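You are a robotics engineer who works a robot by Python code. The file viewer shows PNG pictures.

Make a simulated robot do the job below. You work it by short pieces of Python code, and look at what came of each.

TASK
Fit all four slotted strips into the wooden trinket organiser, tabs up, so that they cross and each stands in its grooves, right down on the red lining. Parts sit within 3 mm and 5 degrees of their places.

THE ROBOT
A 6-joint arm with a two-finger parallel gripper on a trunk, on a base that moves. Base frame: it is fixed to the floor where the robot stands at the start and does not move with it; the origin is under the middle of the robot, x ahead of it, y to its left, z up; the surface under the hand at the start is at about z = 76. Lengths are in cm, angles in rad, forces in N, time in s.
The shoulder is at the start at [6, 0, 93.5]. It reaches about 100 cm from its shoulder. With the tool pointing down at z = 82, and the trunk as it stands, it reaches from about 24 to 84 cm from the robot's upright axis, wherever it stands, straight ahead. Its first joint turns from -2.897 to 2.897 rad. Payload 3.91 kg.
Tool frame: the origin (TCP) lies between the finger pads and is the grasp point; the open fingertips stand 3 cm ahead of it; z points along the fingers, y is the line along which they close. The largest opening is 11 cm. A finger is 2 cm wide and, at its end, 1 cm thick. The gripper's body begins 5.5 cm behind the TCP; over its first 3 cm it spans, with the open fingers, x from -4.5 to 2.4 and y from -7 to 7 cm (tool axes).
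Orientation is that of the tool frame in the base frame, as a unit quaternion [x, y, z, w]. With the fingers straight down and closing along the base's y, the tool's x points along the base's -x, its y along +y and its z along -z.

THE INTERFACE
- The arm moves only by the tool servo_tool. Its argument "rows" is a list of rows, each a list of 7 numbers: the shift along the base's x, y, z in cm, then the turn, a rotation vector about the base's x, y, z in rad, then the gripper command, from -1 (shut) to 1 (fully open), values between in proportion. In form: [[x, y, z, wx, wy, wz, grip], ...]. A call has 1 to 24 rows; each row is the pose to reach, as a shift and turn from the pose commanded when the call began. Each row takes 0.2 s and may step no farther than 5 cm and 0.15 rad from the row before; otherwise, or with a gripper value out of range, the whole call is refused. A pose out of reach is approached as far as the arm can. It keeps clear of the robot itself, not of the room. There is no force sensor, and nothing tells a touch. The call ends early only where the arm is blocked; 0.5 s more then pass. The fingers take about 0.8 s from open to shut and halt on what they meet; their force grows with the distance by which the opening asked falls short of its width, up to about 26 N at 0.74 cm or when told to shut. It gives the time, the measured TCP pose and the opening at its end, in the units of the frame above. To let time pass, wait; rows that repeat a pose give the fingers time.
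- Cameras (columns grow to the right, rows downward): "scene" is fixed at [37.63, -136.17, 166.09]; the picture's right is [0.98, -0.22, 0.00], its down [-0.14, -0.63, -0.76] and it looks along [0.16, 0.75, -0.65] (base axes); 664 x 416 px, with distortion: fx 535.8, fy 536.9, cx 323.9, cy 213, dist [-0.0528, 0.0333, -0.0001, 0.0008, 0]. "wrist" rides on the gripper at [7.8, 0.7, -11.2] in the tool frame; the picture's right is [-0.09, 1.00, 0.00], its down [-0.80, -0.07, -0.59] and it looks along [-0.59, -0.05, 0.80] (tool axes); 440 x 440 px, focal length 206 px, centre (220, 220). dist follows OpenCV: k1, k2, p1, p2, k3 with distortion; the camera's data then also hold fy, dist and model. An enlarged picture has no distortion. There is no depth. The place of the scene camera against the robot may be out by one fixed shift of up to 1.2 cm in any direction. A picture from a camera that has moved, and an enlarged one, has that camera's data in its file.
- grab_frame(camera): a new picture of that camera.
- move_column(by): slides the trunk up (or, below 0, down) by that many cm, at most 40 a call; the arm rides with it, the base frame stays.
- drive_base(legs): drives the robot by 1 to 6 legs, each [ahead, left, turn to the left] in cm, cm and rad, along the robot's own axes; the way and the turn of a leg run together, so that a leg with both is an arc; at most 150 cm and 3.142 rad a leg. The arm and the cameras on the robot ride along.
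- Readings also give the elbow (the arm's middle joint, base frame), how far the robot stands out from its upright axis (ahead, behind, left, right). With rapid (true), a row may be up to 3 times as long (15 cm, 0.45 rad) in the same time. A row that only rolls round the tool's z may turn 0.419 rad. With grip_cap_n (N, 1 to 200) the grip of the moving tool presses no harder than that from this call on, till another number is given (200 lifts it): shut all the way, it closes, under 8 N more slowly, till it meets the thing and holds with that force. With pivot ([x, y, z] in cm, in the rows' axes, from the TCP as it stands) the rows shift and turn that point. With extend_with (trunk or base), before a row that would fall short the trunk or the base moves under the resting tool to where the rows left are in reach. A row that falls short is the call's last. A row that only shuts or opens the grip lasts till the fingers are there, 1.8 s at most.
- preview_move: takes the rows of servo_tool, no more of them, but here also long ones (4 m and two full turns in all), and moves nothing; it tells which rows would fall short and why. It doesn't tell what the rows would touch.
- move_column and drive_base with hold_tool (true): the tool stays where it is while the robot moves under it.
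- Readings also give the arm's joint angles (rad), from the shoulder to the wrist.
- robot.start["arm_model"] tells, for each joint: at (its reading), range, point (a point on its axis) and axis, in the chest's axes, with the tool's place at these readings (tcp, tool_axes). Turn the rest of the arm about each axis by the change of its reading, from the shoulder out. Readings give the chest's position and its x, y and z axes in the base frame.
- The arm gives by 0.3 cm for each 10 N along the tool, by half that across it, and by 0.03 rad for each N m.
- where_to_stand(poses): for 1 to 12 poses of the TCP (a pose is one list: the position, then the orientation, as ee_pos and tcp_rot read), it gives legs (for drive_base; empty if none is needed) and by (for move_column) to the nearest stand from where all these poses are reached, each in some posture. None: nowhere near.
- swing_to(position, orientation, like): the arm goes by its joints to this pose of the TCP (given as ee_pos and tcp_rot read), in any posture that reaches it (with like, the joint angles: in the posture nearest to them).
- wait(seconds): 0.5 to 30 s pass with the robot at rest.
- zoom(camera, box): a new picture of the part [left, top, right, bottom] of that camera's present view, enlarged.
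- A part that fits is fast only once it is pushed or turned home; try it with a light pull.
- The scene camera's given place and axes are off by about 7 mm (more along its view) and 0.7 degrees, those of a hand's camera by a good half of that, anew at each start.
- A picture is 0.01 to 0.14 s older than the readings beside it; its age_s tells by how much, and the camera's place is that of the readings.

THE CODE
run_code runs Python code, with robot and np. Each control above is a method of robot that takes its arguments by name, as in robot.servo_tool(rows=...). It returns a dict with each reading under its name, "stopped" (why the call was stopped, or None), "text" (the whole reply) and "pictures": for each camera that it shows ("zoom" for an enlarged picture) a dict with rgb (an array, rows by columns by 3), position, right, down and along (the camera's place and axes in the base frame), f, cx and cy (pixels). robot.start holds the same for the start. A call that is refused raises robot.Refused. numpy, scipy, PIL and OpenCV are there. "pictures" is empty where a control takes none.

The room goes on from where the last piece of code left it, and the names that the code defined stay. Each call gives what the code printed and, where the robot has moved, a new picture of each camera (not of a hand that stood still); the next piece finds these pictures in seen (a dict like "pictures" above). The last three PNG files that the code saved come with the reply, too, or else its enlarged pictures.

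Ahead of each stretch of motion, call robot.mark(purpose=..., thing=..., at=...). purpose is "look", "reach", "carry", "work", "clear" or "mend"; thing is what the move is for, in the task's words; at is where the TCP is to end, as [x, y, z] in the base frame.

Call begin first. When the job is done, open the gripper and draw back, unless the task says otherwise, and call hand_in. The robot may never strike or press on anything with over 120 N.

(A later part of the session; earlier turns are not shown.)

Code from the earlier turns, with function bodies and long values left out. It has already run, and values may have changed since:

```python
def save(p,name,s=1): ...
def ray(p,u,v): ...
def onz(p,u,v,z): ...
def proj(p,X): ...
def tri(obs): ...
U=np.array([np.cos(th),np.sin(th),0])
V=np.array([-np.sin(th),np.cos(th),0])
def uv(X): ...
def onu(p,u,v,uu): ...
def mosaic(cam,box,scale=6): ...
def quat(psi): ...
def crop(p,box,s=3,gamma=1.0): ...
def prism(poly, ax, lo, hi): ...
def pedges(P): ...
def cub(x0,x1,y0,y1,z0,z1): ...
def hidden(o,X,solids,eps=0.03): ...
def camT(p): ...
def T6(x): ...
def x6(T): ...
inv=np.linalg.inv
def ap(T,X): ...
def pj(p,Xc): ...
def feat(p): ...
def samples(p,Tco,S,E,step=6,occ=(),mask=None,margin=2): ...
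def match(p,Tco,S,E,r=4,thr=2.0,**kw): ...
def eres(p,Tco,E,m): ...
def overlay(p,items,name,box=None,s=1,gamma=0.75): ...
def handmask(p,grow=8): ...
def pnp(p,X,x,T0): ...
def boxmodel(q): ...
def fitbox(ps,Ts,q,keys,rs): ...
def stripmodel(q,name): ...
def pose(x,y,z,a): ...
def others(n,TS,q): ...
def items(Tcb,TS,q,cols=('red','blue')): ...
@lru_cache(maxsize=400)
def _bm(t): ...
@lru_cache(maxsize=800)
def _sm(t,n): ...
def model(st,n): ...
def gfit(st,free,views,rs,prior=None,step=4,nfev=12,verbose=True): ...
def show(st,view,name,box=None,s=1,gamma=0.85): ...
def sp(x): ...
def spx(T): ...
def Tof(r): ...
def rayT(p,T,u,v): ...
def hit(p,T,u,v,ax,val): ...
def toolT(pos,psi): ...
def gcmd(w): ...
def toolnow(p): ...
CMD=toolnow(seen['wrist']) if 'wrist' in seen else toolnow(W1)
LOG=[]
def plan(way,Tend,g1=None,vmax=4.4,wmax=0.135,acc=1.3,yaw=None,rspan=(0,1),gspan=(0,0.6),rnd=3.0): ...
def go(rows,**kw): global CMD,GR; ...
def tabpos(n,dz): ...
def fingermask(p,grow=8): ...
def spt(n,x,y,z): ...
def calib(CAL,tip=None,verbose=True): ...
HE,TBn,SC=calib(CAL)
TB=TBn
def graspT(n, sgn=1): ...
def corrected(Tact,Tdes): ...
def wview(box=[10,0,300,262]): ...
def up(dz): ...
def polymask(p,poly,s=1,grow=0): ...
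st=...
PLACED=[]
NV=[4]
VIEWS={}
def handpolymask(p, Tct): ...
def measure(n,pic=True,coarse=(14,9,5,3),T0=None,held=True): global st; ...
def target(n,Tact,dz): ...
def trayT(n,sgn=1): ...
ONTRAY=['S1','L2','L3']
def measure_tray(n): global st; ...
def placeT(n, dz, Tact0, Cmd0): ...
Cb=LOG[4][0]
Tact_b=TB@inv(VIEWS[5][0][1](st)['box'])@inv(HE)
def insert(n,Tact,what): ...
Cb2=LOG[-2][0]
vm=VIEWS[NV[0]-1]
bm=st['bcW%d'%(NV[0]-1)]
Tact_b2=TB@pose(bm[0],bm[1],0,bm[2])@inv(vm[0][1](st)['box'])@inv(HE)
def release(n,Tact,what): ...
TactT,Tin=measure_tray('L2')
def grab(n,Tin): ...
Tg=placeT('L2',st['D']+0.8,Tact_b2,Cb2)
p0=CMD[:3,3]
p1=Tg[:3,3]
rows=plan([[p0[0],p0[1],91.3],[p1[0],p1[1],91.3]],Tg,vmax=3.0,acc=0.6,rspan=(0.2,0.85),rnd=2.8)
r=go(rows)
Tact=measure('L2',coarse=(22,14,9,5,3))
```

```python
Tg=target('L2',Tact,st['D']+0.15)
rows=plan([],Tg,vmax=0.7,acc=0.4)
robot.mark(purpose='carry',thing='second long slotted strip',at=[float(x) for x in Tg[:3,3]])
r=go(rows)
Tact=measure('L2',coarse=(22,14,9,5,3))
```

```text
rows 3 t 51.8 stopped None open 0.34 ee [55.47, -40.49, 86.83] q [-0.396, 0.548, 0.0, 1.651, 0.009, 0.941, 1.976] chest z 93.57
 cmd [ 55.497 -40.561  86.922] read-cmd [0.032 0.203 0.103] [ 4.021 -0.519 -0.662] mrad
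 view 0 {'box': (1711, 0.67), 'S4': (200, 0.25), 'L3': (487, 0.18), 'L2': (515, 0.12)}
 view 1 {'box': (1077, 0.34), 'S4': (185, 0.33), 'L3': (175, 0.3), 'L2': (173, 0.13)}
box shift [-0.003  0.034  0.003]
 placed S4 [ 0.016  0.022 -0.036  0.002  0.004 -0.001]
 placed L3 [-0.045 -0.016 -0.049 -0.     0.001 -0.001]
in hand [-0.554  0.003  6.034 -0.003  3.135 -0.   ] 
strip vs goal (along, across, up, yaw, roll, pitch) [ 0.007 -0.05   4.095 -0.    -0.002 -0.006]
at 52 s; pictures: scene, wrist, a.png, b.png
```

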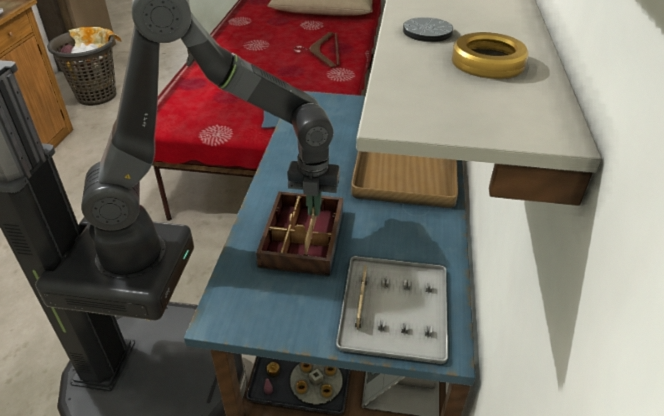

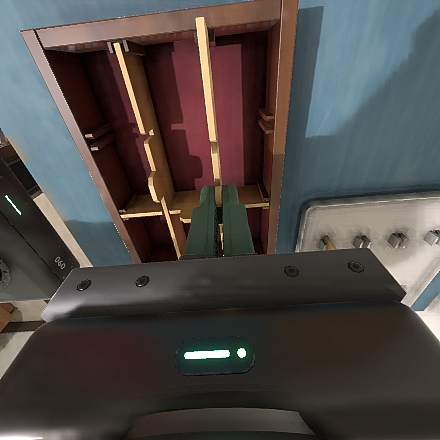

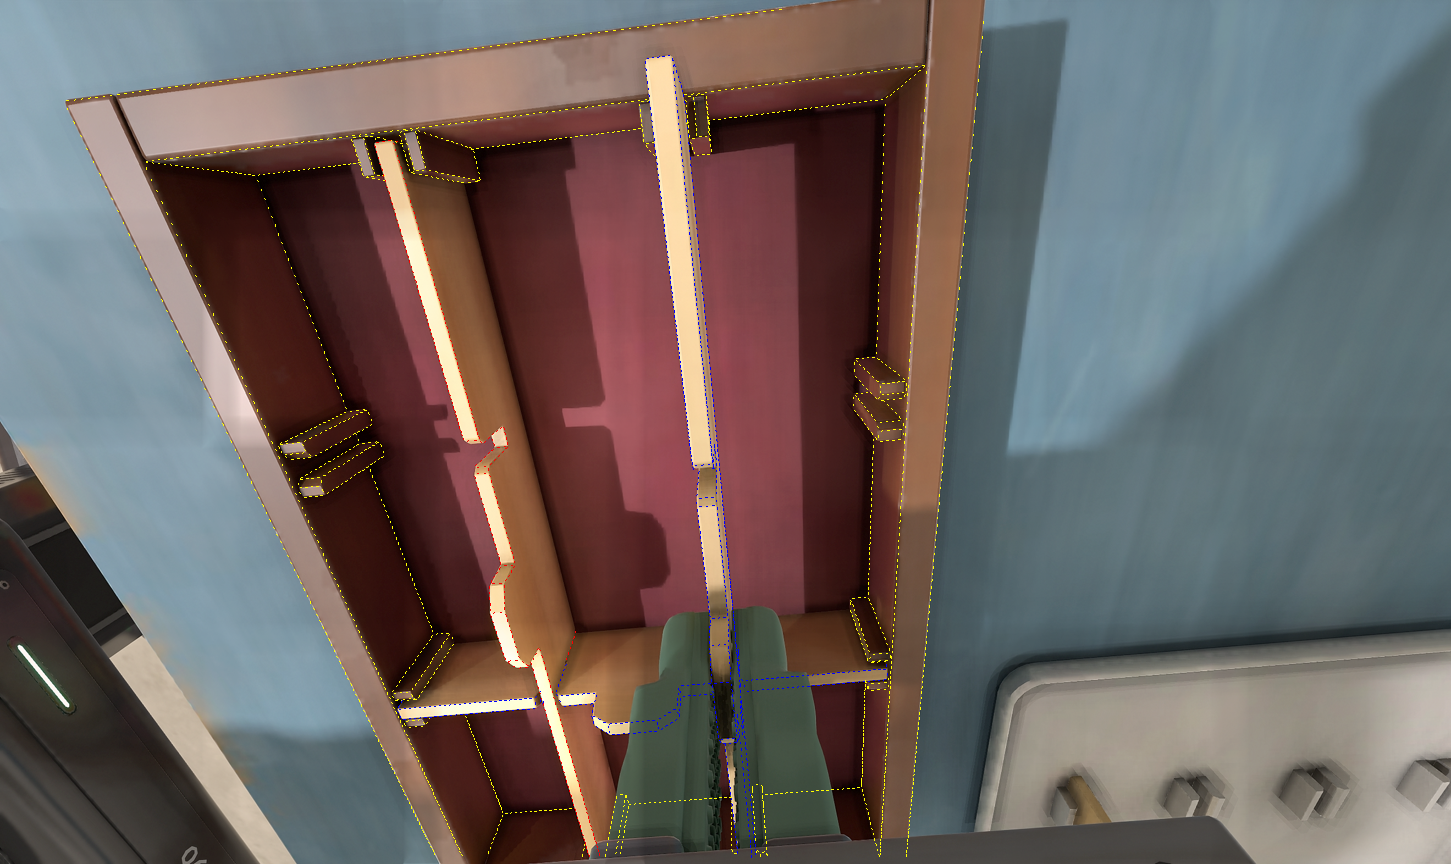

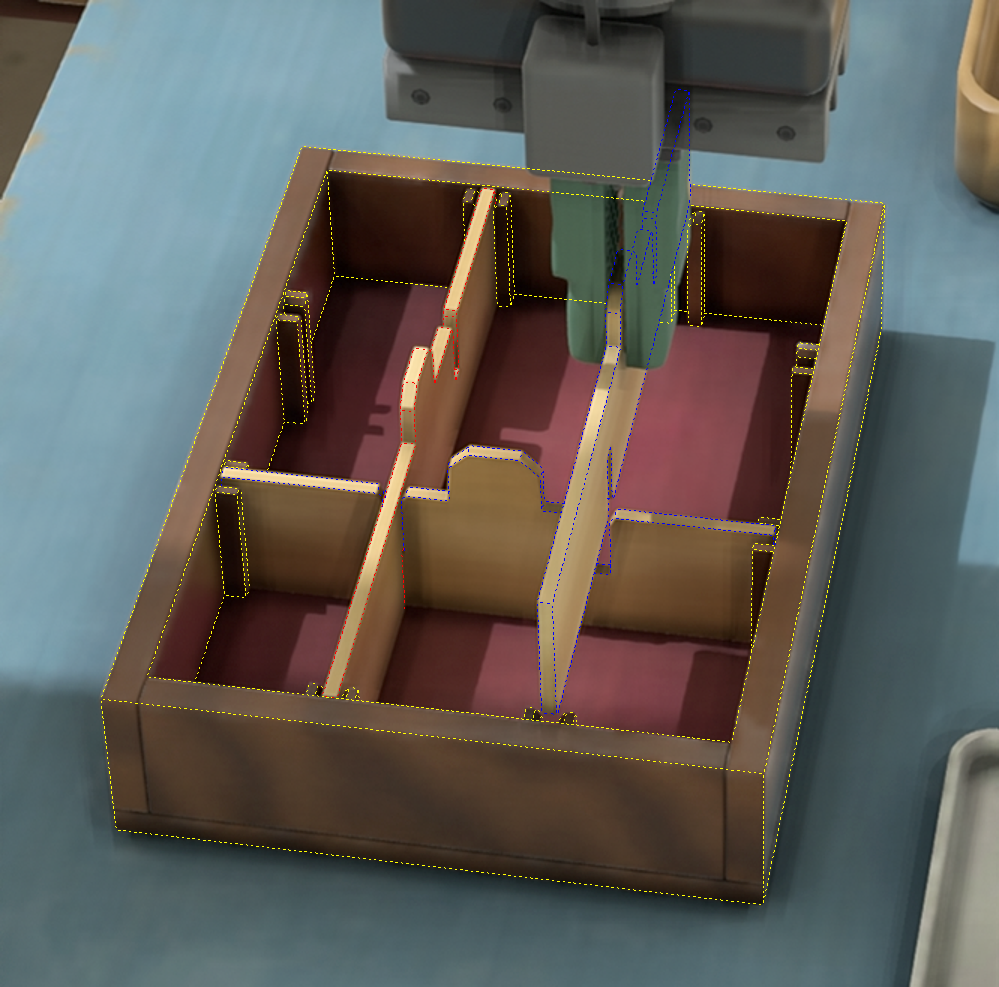

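```python
r=insert('L2',Tact,'second long slotted strip')
Tact=measure('L2',coarse=(22,14,9,5,3))
```

```text
rows 9 t 53.8 stopped None open 0.35 ee [55.6, -40.51, 82.85] q [-0.396, 0.623, 0.0, 1.686, 0.01, 0.829, 1.972] chest z 93.58
 cmd [ 55.471 -40.518  82.524] read-cmd [-0.024 -0.107  0.35 ] [ 9.121 -4.935 -1.911] mrad
 view 0 {'box': (1768, 0.67), 'S4': (247, 0.28), 'L3': (550, 0.26), 'L2': (435, 0.32)}
 view 1 {'box': (907, 0.28), 'S4': (177, 0.36), 'L3': (119, 0.26), 'L2': (87, 0.23)}
box shift [ 0.007 -0.026  0.002]
 placed S4 [ 0.012  0.032 -0.024  0.001  0.005 -0.   ]
 placed L3 [-0.046 -0.022 -0.03  -0.    -0.001  0.001]
in hand [-0.567 -0.006  6.023 -0.002  3.137 -0.003] 
strip vs goal (along, across, up, yaw, roll, pitch) [-0.036 -0.007 -0.03  -0.001 -0.002 -0.003]
at 54 s; pictures: scene, wrist, a.png, b.png
```

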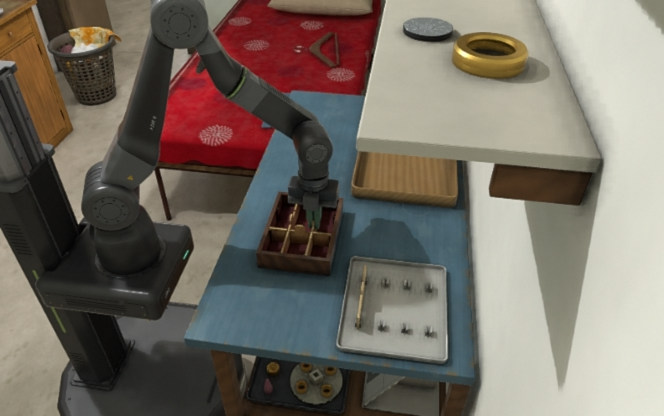

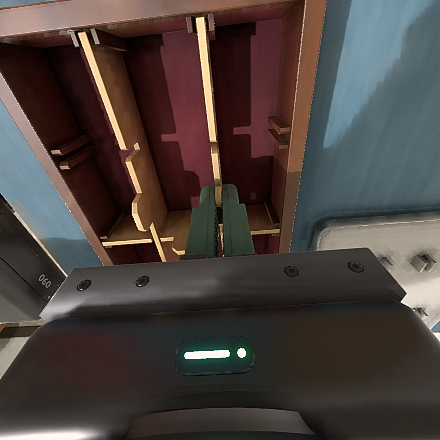

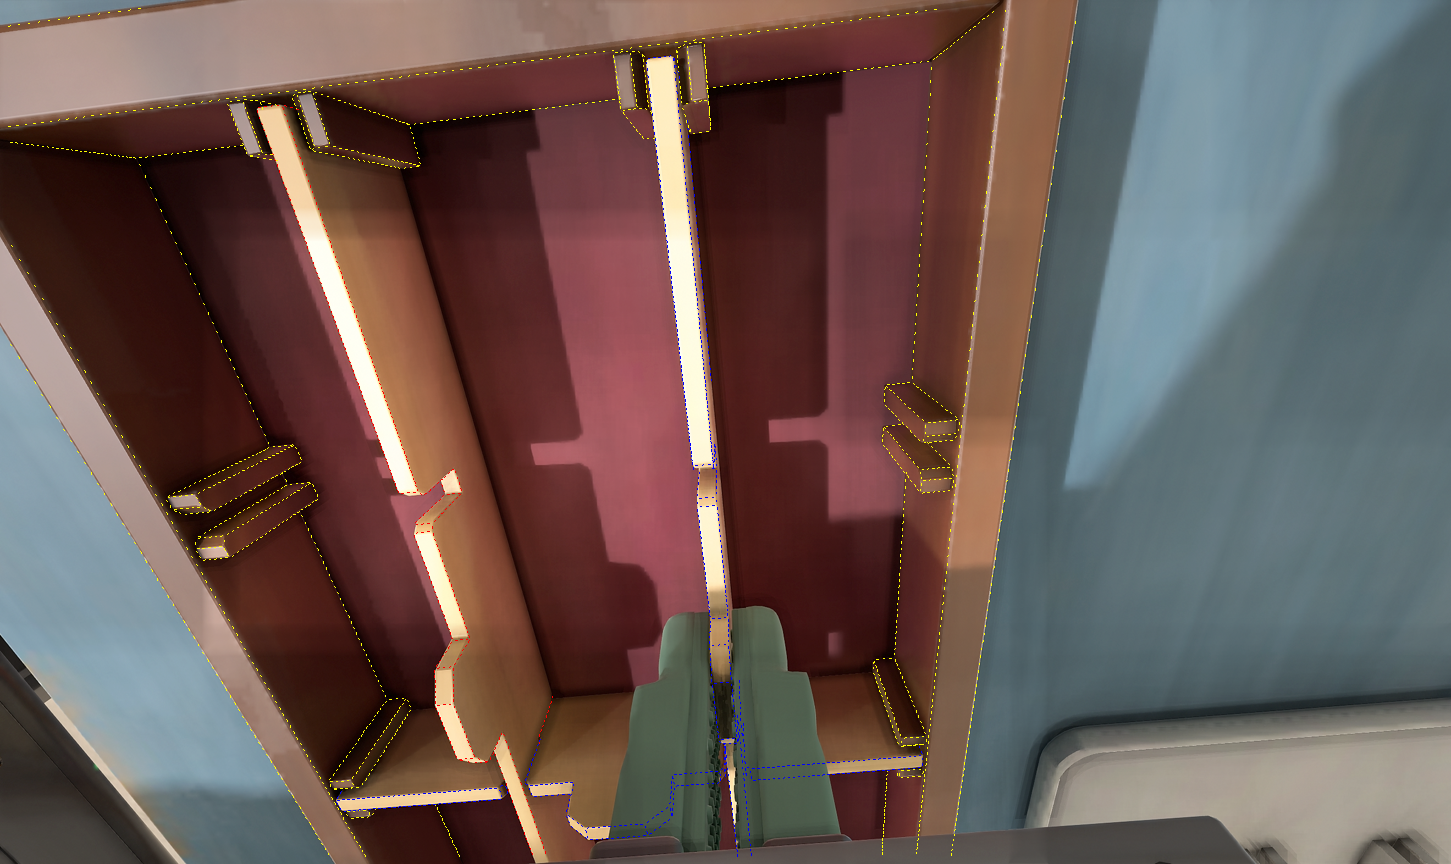

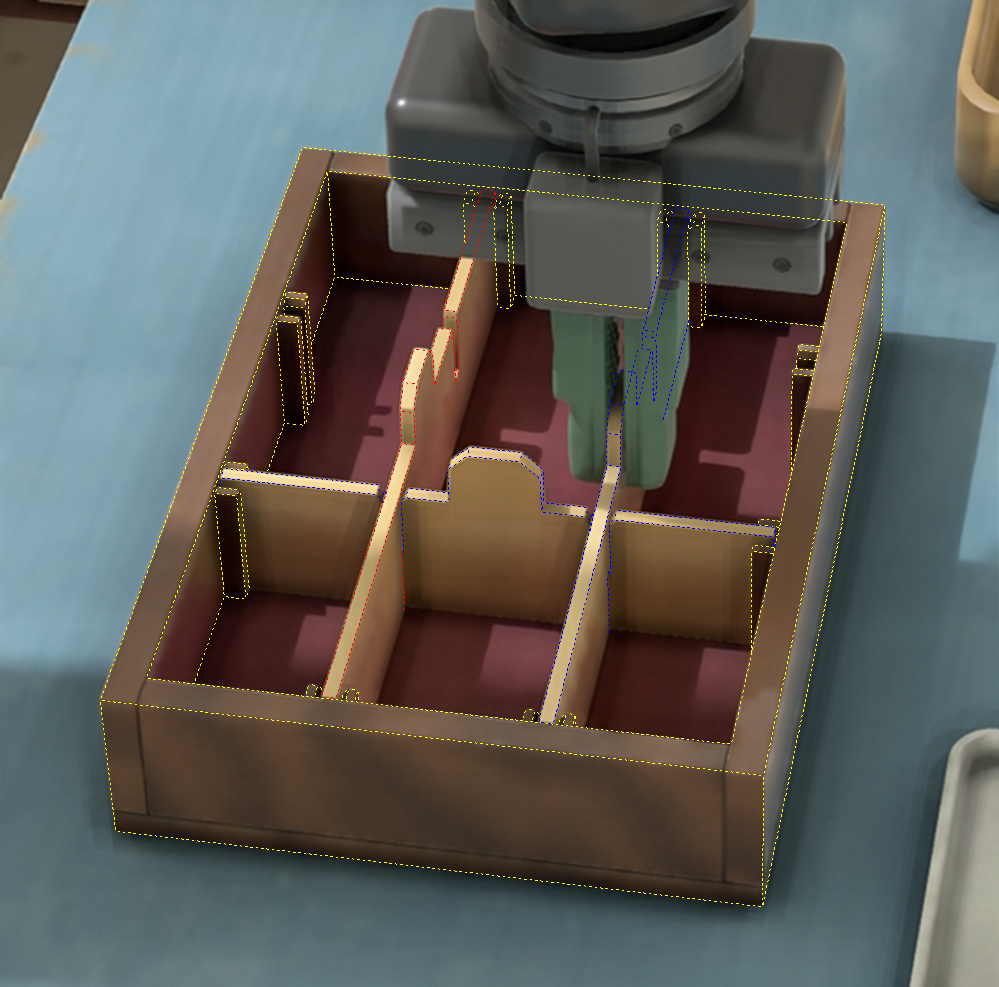

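```python
r=release('L2',Tact,'second long slotted strip')
Tg=trayT('S1');Tg[:3,3]+=0.05*U;p0=CMD[:3,3];p1=Tg[:3,3]
rows=plan([[p0[0],p0[1],89.8],[p1[0],p1[1],89.8]],Tg,vmax=3.2,acc=0.7,rspan=(0.12,0.82),rnd=3.2)
print(np.array(rows)[:,:3],len(rows))
robot.mark(purpose='reach',thing='tab of the short slotted strip with both slots down',at=[float(x) for x in Tg[:3,3]])
r=go(rows)
def measure_tray(n):
    global st
    NV[0]+=1;k='cW%d'%NV[0];W=wview([120,0,320,262]);st[k]=np.zeros(6);ns=list(ONTRAY)
    vw=(W,lambda s:{m:W['T0']@T6(s[k])@sp(s[m]) for m in ns})
    x0=spx(HE@vw[1](st)[n]);print('by readings',x0)
    st=gfit(st,[k],[vw],[12,8,5,3],prior=lambda s:(np.mod(spx(HE@vw[1](s)[n])-x0+np.pi,2*np.pi)-np.pi)/[.05,.05,.03,.002,.001,.001])
    Tin=HE@vw[1](st)[n];print('in tool',np.round(spx(Tin),4));show(st,vw,'a.png',s=0.7);VIEWS[NV[0]]=(vw,)
    return TB@inv(W['T0']@T6(st[k]))@inv(HE),Tin
TactT,Tin=measure_tray('S1')
```

```text
rows 1 t 54.6 stopped None open 2.64 ee [55.4, -40.33, 82.6] q [-0.4, 0.628, 0.0, 1.691, -0.002, 0.824, 1.984] chest z 93.56
 cmd [ 55.471 -40.518  82.524] read-cmd [-0.079  0.144  0.013] [ 0.306 -1.61  -1.606] mrad
[[  0.      0.      0.338]
 [  0.      0.      1.352]
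 [  0.      0.      3.042]
 [  0.045  -0.176   5.391]
 [  0.58   -2.276   7.203]
 [  1.355  -5.32    7.276]
 [  2.132  -8.367   7.276]
 [  2.908 -11.415   7.276]
 [  3.684 -14.462   7.276]
 [  4.461 -17.51    7.276]
 [  5.236 -20.551   7.183]
 [  5.748 -22.563   5.266]
 [  5.784 -22.703   2.912]
 [  5.784 -22.703   1.222]
 [  5.784 -22.703   0.208]
 [  5.784 -22.703  -0.13 ]] 16
rows 16 t 58.1 stopped None open 2.64 ee [61.36, -63.37, 82.46] q [0.026, 0.838, 0.0, 1.278, -0.002, 1.026, 1.559] chest z 93.54
 cmd [ 61.255 -63.221  82.393] read-cmd [-0.066 -0.078  0.078] [ 1.297  4.416 -1.479] mrad
by readings [ 0.259  0.023  6.075 -0.004  3.137  0.001]
 view 0 {'S1': (581, 0.47)}
in tool [ 0.288 -0.02   5.927 -0.005  3.139  0.002]
at 58 s; pictures: scene, wrist, a.png
```

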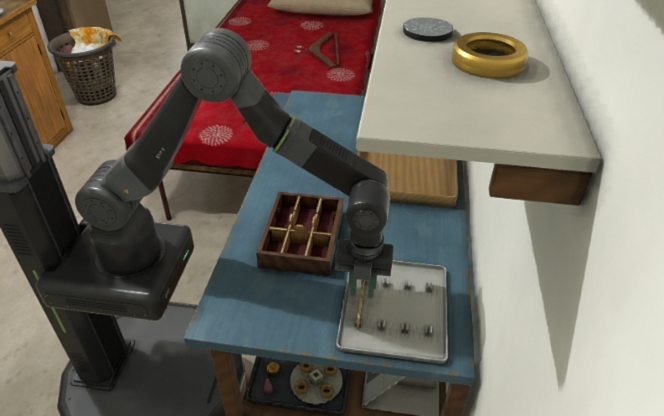

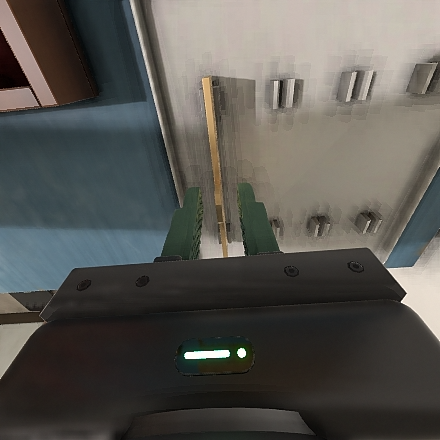

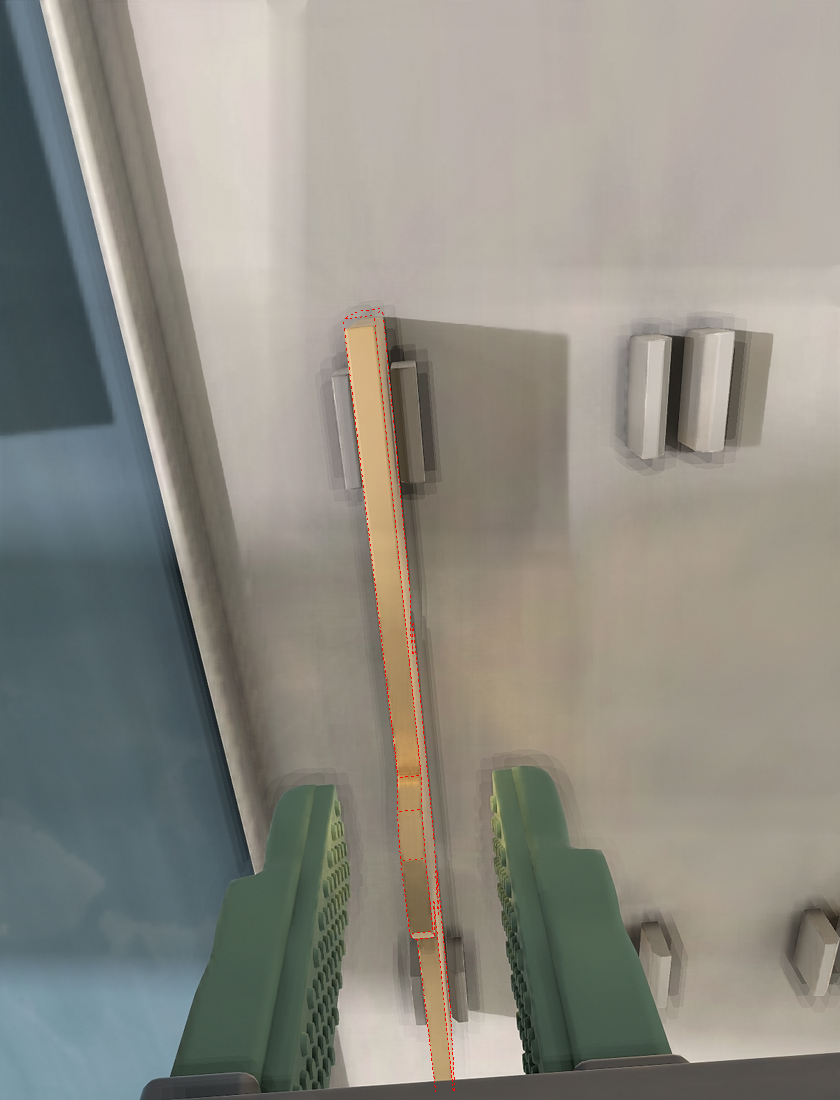

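```python
Tin=sp(np.array([0.16,0.0,6.03,-0.004,3.138,0.002]))
r=grab('S1',Tin)
assert 0.25<r['opening']<0.45
Tg=placeT('S1',st['D']+0.9,Tact_b,Cb);p0=CMD[:3,3];p1=Tg[:3,3]
rows=plan([[p0[0],p0[1],91.3],[p1[0],p1[1],91.3]],Tg,vmax=3.4,acc=0.75,wmax=0.145,rspan=(0.18,0.84),rnd=2.8)
print(np.array(rows)[:,[0,1,2,5]],len(rows))
robot.mark(purpose='carry',thing='short slotted strip with both slots down',at=[float(x) for x in Tg[:3,3]])
r=go(rows)
Tact=measure('S1',coarse=(22,14,9,5,3))
```

```text
rows 1 t 58.8 stopped None open 0.33 ee [61.37, -63.41, 82.41] q [0.028, 0.84, 0.0, 1.276, -0.002, 1.028, 1.557] chest z 93.54
 cmd [ 61.255 -63.221  82.393] read-cmd [-0.056 -0.037  0.08 ] [-1.832  4.266 -3.106] mrad
[[ 0.     0.     0.35   0.   ]
 [ 0.     0.     1.402  0.   ]
 [ 0.     0.     3.154  0.   ]
 [ 0.     0.     5.607  0.   ]
 [-0.137  0.562  8.07   0.074]
 [-0.62   2.542  8.898  0.213]
 [-1.158  4.747  8.907  0.352]
 [-1.695  6.953  8.907  0.492]
 [-2.233  9.158  8.907  0.631]
 [-2.771 11.363  8.907  0.77 ]
 [-3.309 13.568  8.907  0.91 ]
 [-3.847 15.774  8.907  1.049]
 [-4.384 17.979  8.907  1.188]
 [-4.922 20.184  8.907  1.328]
 [-5.46  22.39   8.907  1.467]
 [-6.016 24.669  8.907  1.574]
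 [-6.556 26.886  8.212  1.574]
 [-6.719 27.553  6.64   1.574]
 [-6.726 27.583  5.589  1.574]
 [-6.726 27.583  5.239  1.574]] 20
rows 20 t 63.9 stopped None open 0.33 ee [54.52, -35.68, 87.74] q [-0.513, 0.513, 0.0, 1.684, -0.007, 0.946, 0.527] chest z 93.61
 cmd [ 54.528 -35.638  87.632] read-cmd [-0.166 -0.082  0.126] [ 0.853  1.087 -0.139] mrad
 view 0 {'box': (1707, 0.57), 'S4': (386, 0.28), 'L3': (610, 0.28), 'L2': (470, 0.23), 'S1': (356, 0.4)}
 view 1 {'box': (1097, 0.34), 'S4': (232, 0.29), 'L3': (179, 0.17), 'L2': (208, 0.2), 'S1': (288, 0.35)}
box shift [ 0.01  -0.029  0.002]
 placed S4 [ 0.023  0.029 -0.011  0.     0.002  0.   ]
 placed L3 [-0.052 -0.022 -0.007  0.    -0.002  0.002]
 placed L2 [-0.049 -0.009  0.001 -0.    -0.004  0.001]
in hand [ 0.142 -0.002  6.034 -0.003  3.137  0.004] 
strip vs goal (along, across, up, yaw, roll, pitch) [ 0.049 -0.016  4.873  0.005  0.005 -0.003]
at 64 s; pictures: scene, wrist, a.png, b.png
```

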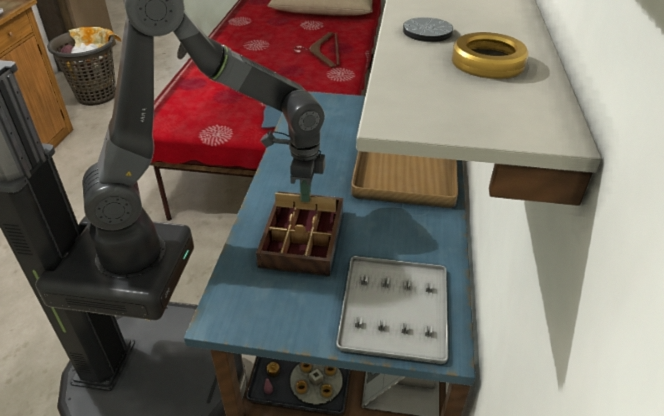

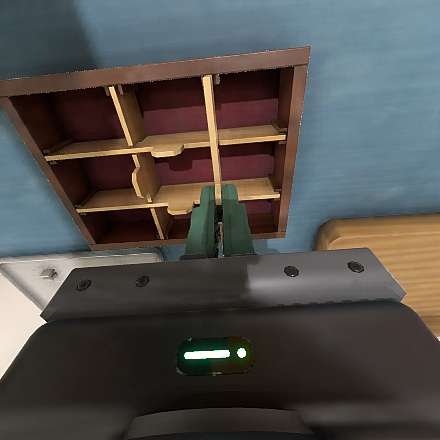

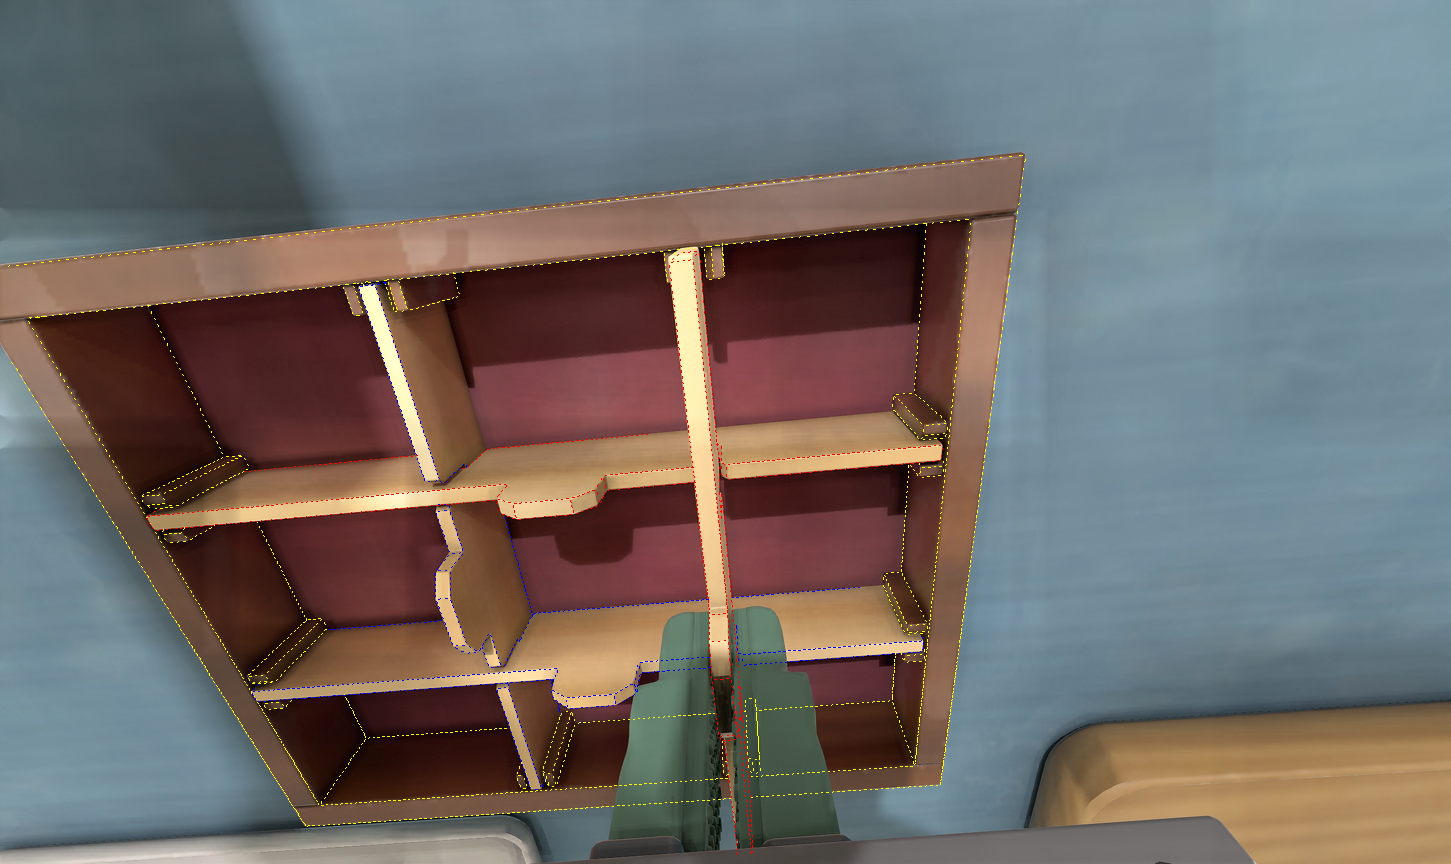

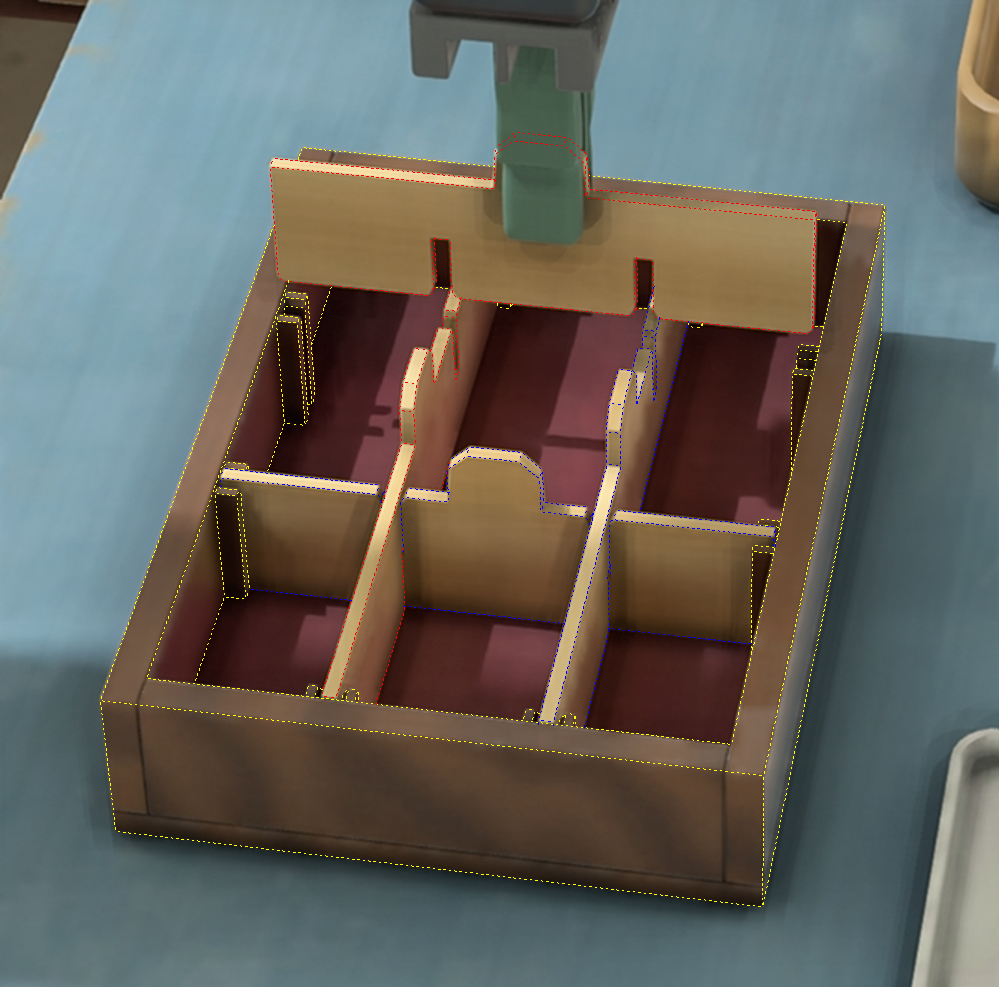

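```python
Tg=target('S1',Tact,-0.35);Tg[:3,3]-=0.02*V;dz=CMD[2,3]-Tg[2,3]
rows=plan([Tg[:3,3]+[0,0,dz-0.5]],Tg,vmax=0.6,acc=0.3,rspan=(0,0.12),rnd=0.2)
robot.mark(purpose='work',thing='short slotted strip with both slots down, down its grooves onto the red lining',at=[float(x) for x in Tg[:3,3]])
r=go(rows)
Tact=measure('S1',coarse=(22,14,9,5,3))
```

```text
rows 11 t 66.3 stopped None open 0.33 ee [54.62, -35.8, 82.79] q [-0.513, 0.607, 0.0, 1.723, -0.009, 0.815, 0.529] chest z 93.63
 cmd [ 54.535 -35.71   82.41 ] read-cmd [0.052 0.092 0.349] [-4.044  1.695  2.926] mrad
 view 0 {'box': (1492, 0.63), 'S4': (472, 0.57), 'L3': (741, 0.3), 'L2': (525, 0.28), 'S1': (281, 0.49)}
 view 1 {'box': (1155, 0.34), 'S4': (255, 0.28), 'L3': (172, 0.25), 'L2': (169, 0.21), 'S1': (152, 0.3)}
box shift [ 0.013 -0.034  0.002]
 placed S4 [ 0.023  0.025 -0.007 -0.     0.002  0.001]
 placed L3 [-0.016 -0.021 -0.01   0.001 -0.003  0.   ]
 placed L2 [-0.009 -0.012  0.002 -0.001 -0.004  0.   ]
in hand [ 0.172 -0.009  6.047  0.     3.138  0.003] 
strip vs goal (along, across, up, yaw, roll, pitch) [-0.083 -0.003 -0.015  0.001  0.004  0.   ]
at 66 s; pictures: scene, wrist, a.png, b.png
```

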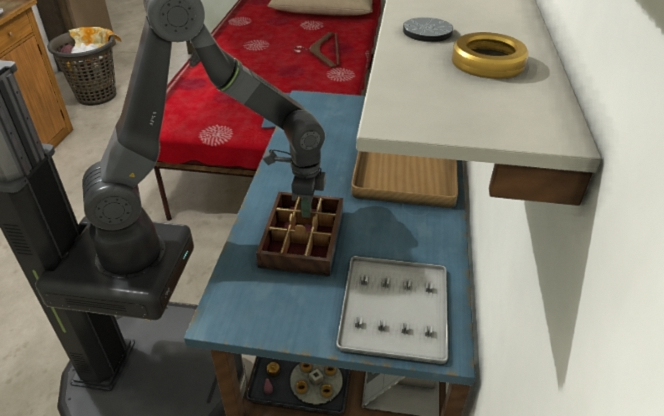

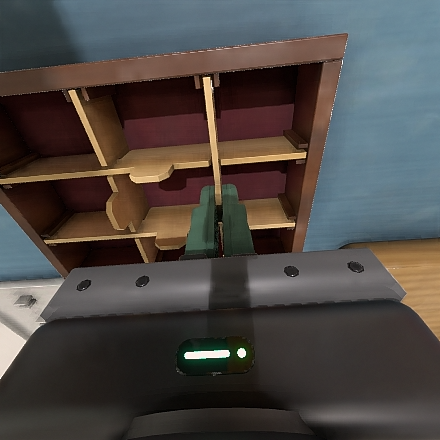

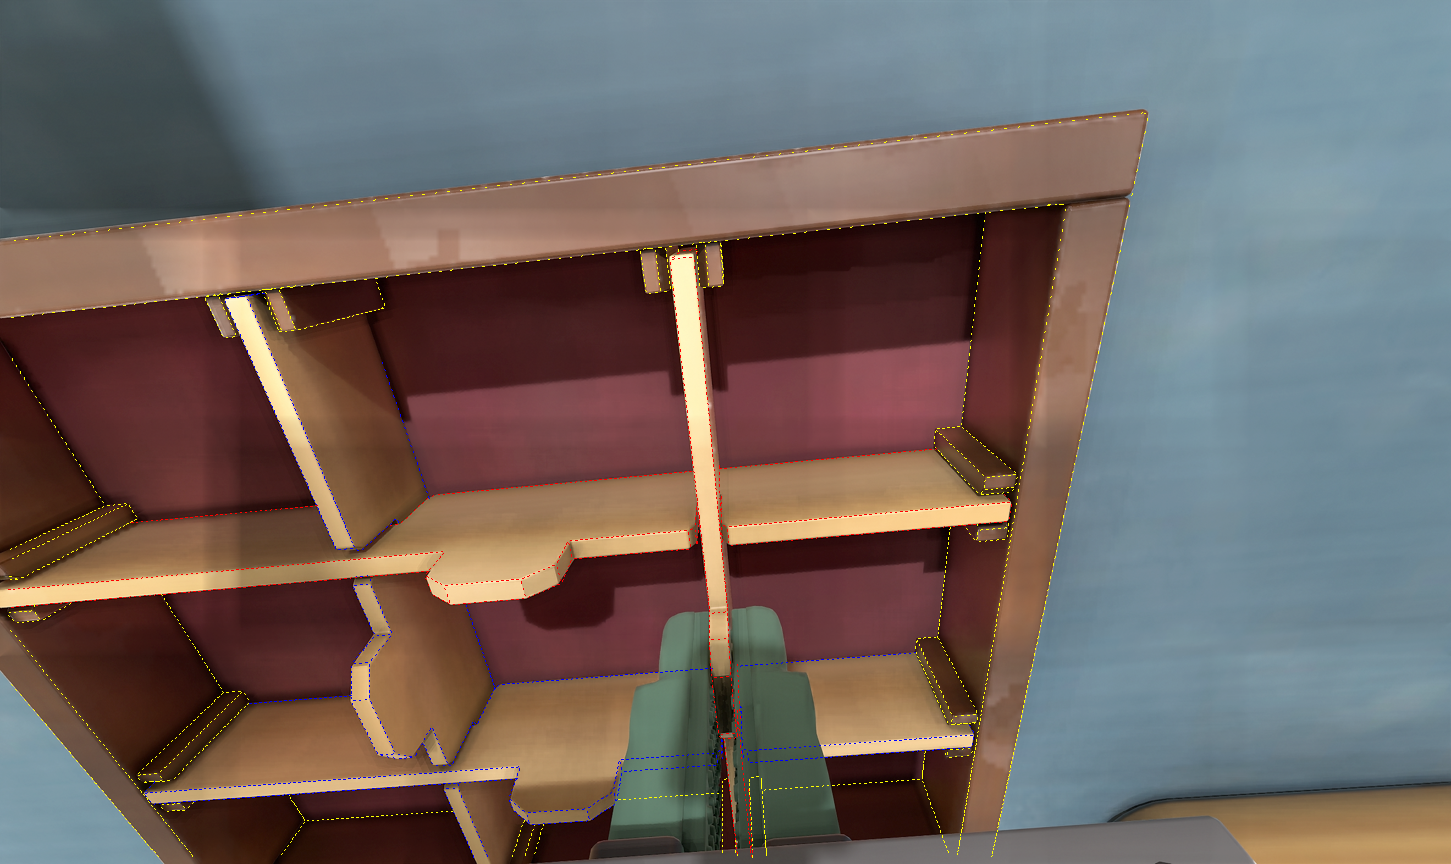

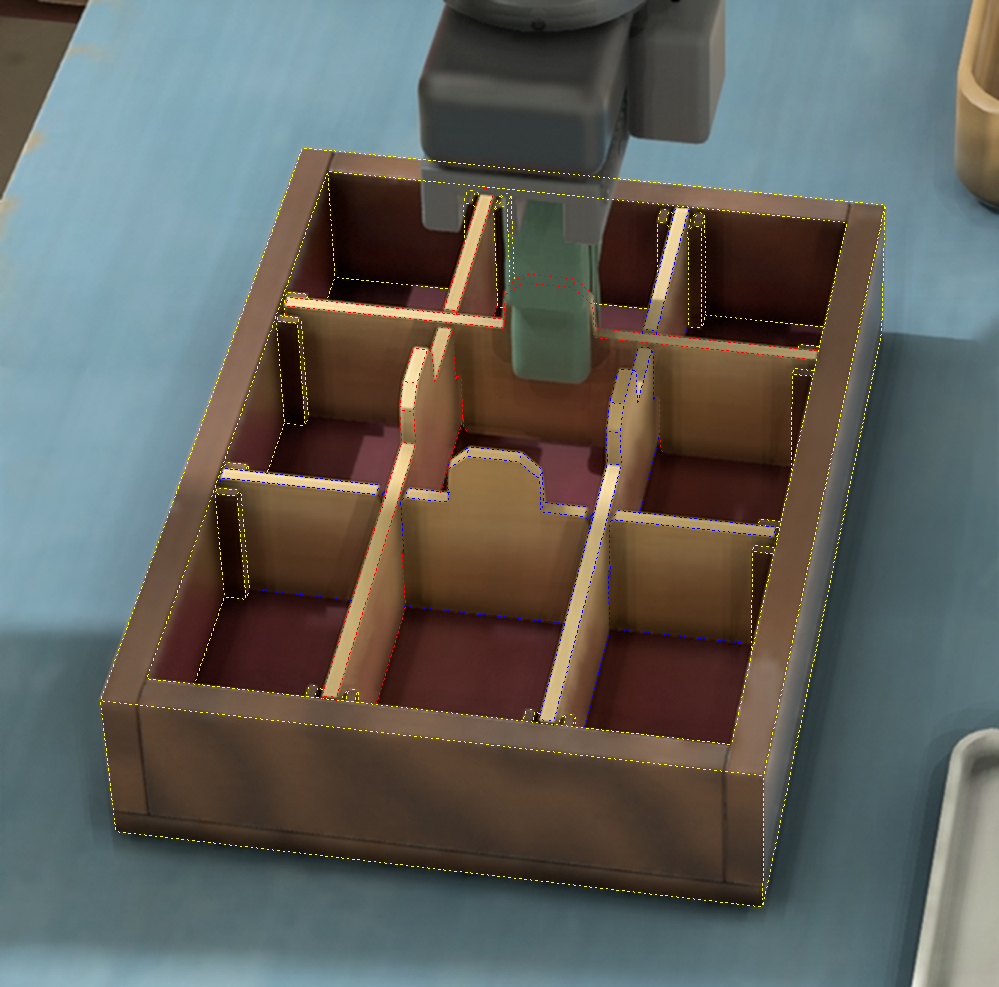

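```python
r=release('S1',Tact,'short slotted strip with both slots down')
p0=CMD[:3,3].copy();Tg=CMD.copy();Tg[:3,3]=p0-6*U+[0,0,15.5]
rows=plan([p0+[0,0,8]],Tg,1.0,vmax=3.2,acc=0.8,gspan=(0.45,1.0),rnd=3)
print(np.array(rows)[:,[0,1,2,6]])
robot.mark(purpose='clear',thing='trinket organiser',at=[float(x) for x in Tg[:3,3]])
r=go(rows)
Tact=measure('S1',coarse=(14,9,5,3),held=False,pic=False)
vw,vs=VIEWS[NV[0]]
save(crop(vw[0],(500,500,2000,1560),0.9,0.85),'a.png');save(crop(vs[0],(40,60,640,640),1.8,0.85),'b.png')
```

```text
rows 1 t 67.2 stopped None open 2.62 ee [54.64, -35.71, 82.31] q [-0.513, 0.614, 0.0, 1.726, -0.009, 0.805, 0.529] chest z 93.6
 cmd [ 54.535 -35.71   82.41 ] read-cmd [-0.073  0.055  0.033] [-5.446  4.736  2.671] mrad
[[ 0.     0.     0.356 -0.527]
 [ 0.     0.     1.423 -0.527]
 [ 0.     0.     3.202 -0.527]
 [-0.027  0.011  5.692 -0.527]
 [-0.717  0.285  8.578 -0.388]
 [-2.271  0.904 11.055 -0.111]
 [-3.716  1.479 13.     0.167]
 [-4.749  1.89  14.389  0.445]
 [-5.368  2.136 15.222  0.722]
 [-5.575  2.218 15.5    1.   ]]
rows 10 t 69.7 stopped None open 10.98 ee [48.97, -33.51, 97.97] q [-0.593, 0.25, 0.0, 1.698, -0.003, 1.192, 0.606] chest z 93.61
 cmd [ 48.961 -33.492  97.91 ] read-cmd [ 0.102 -0.064  0.144] [-0.49  -2.179  0.487] mrad
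 view 0 {'box': (1466, 0.35), 'S4': (215, 0.13), 'L3': (380, 0.19), 'L2': (334, 0.21), 'S1': (281, 0.32)}
 view 1 {'box': (1377, 0.34), 'S4': (198, 0.27), 'L3': (214, 0.24), 'L2': (219, 0.27), 'S1': (252, 0.44)}
box shift [ 0.01  -0.035  0.002]
 placed S4 [ 0.015  0.016 -0.01   0.    -0.001  0.001]
 placed L3 [-0.005 -0.031 -0.009  0.    -0.005 -0.   ]
 placed L2 [-0.007 -0.016 -0.002 -0.    -0.005  0.   ]
 placed S1 [-0.069  0.069  0.007  0.001  0.014 -0.001]
at 70 s; pictures: scene, wrist, a.png, b.png
```

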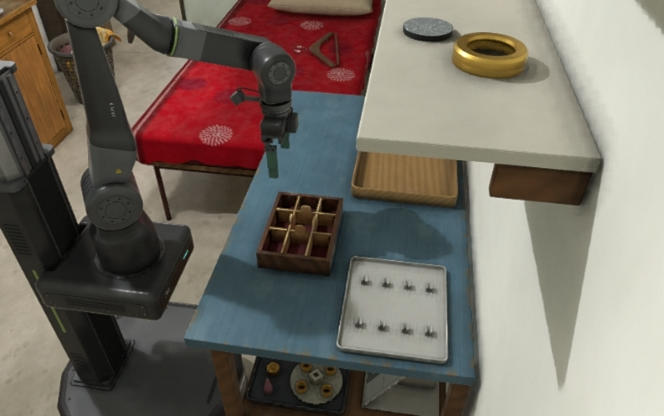

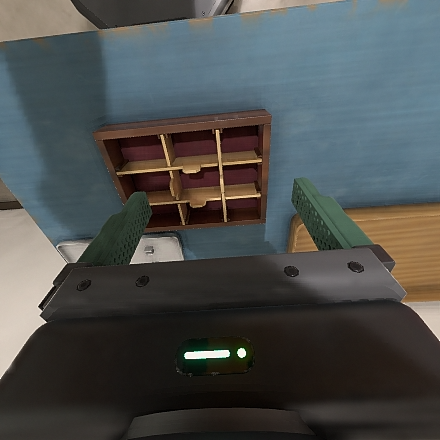

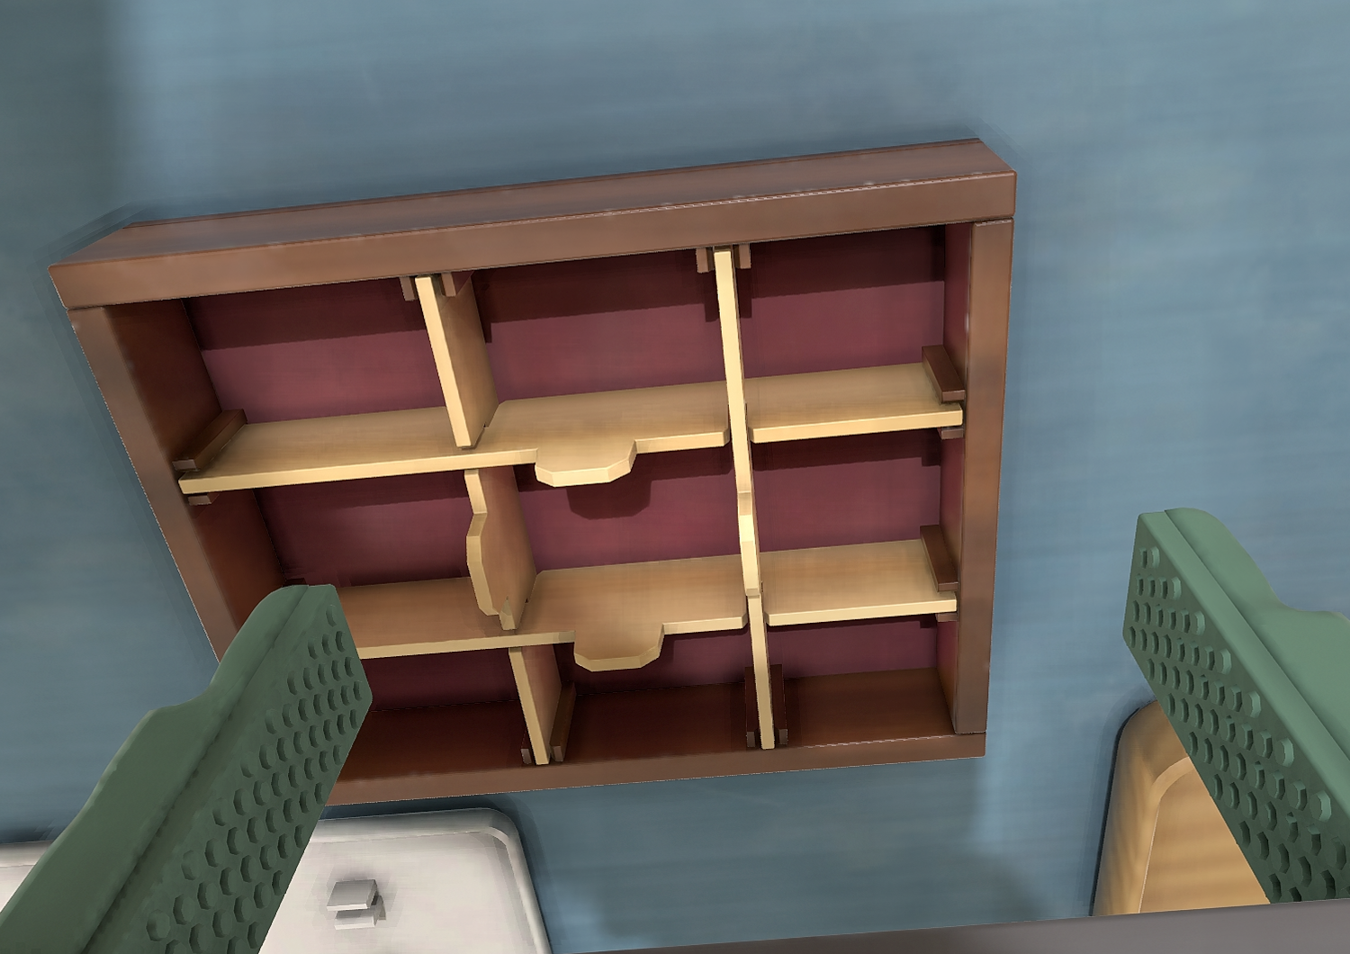

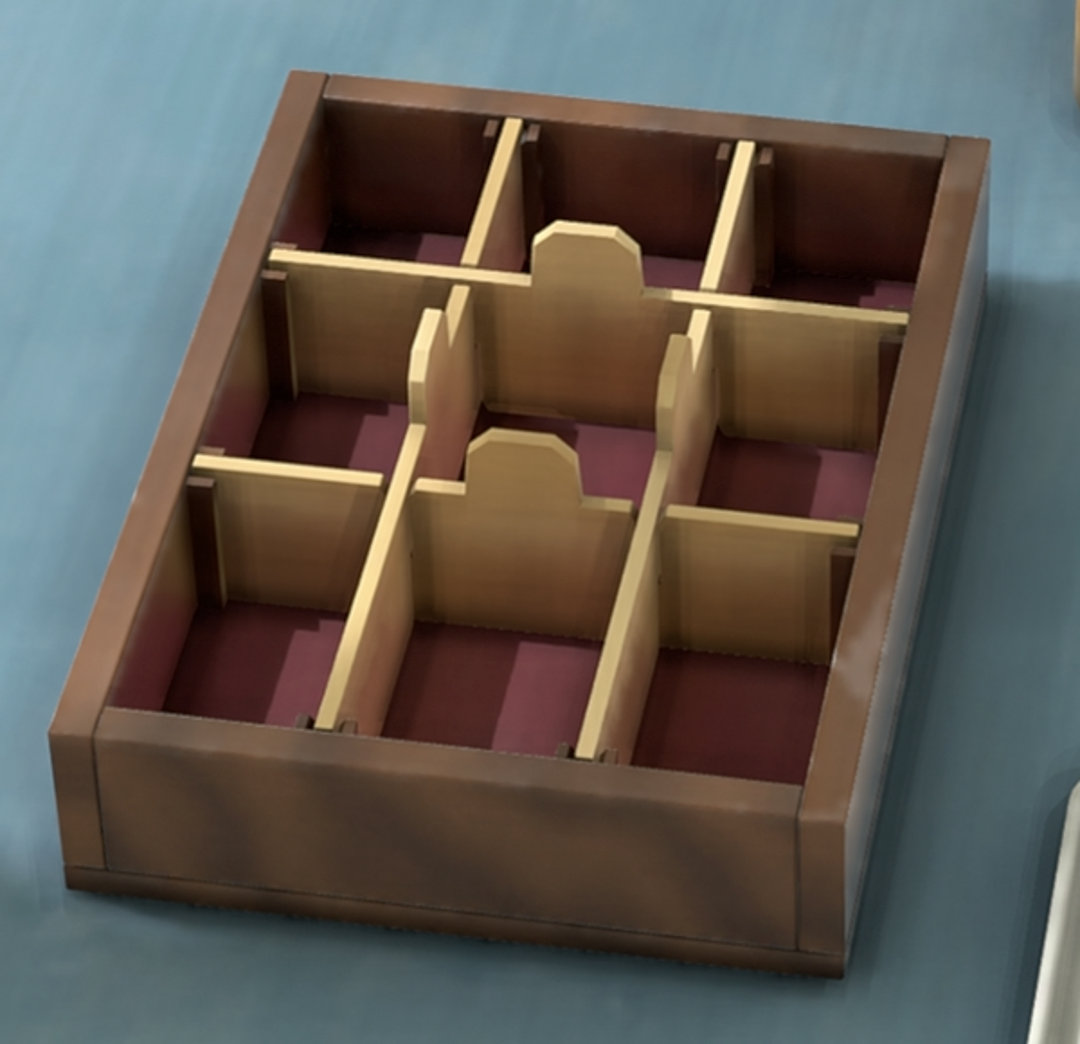

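Request:
hand_in()

```text
Handed in.
```

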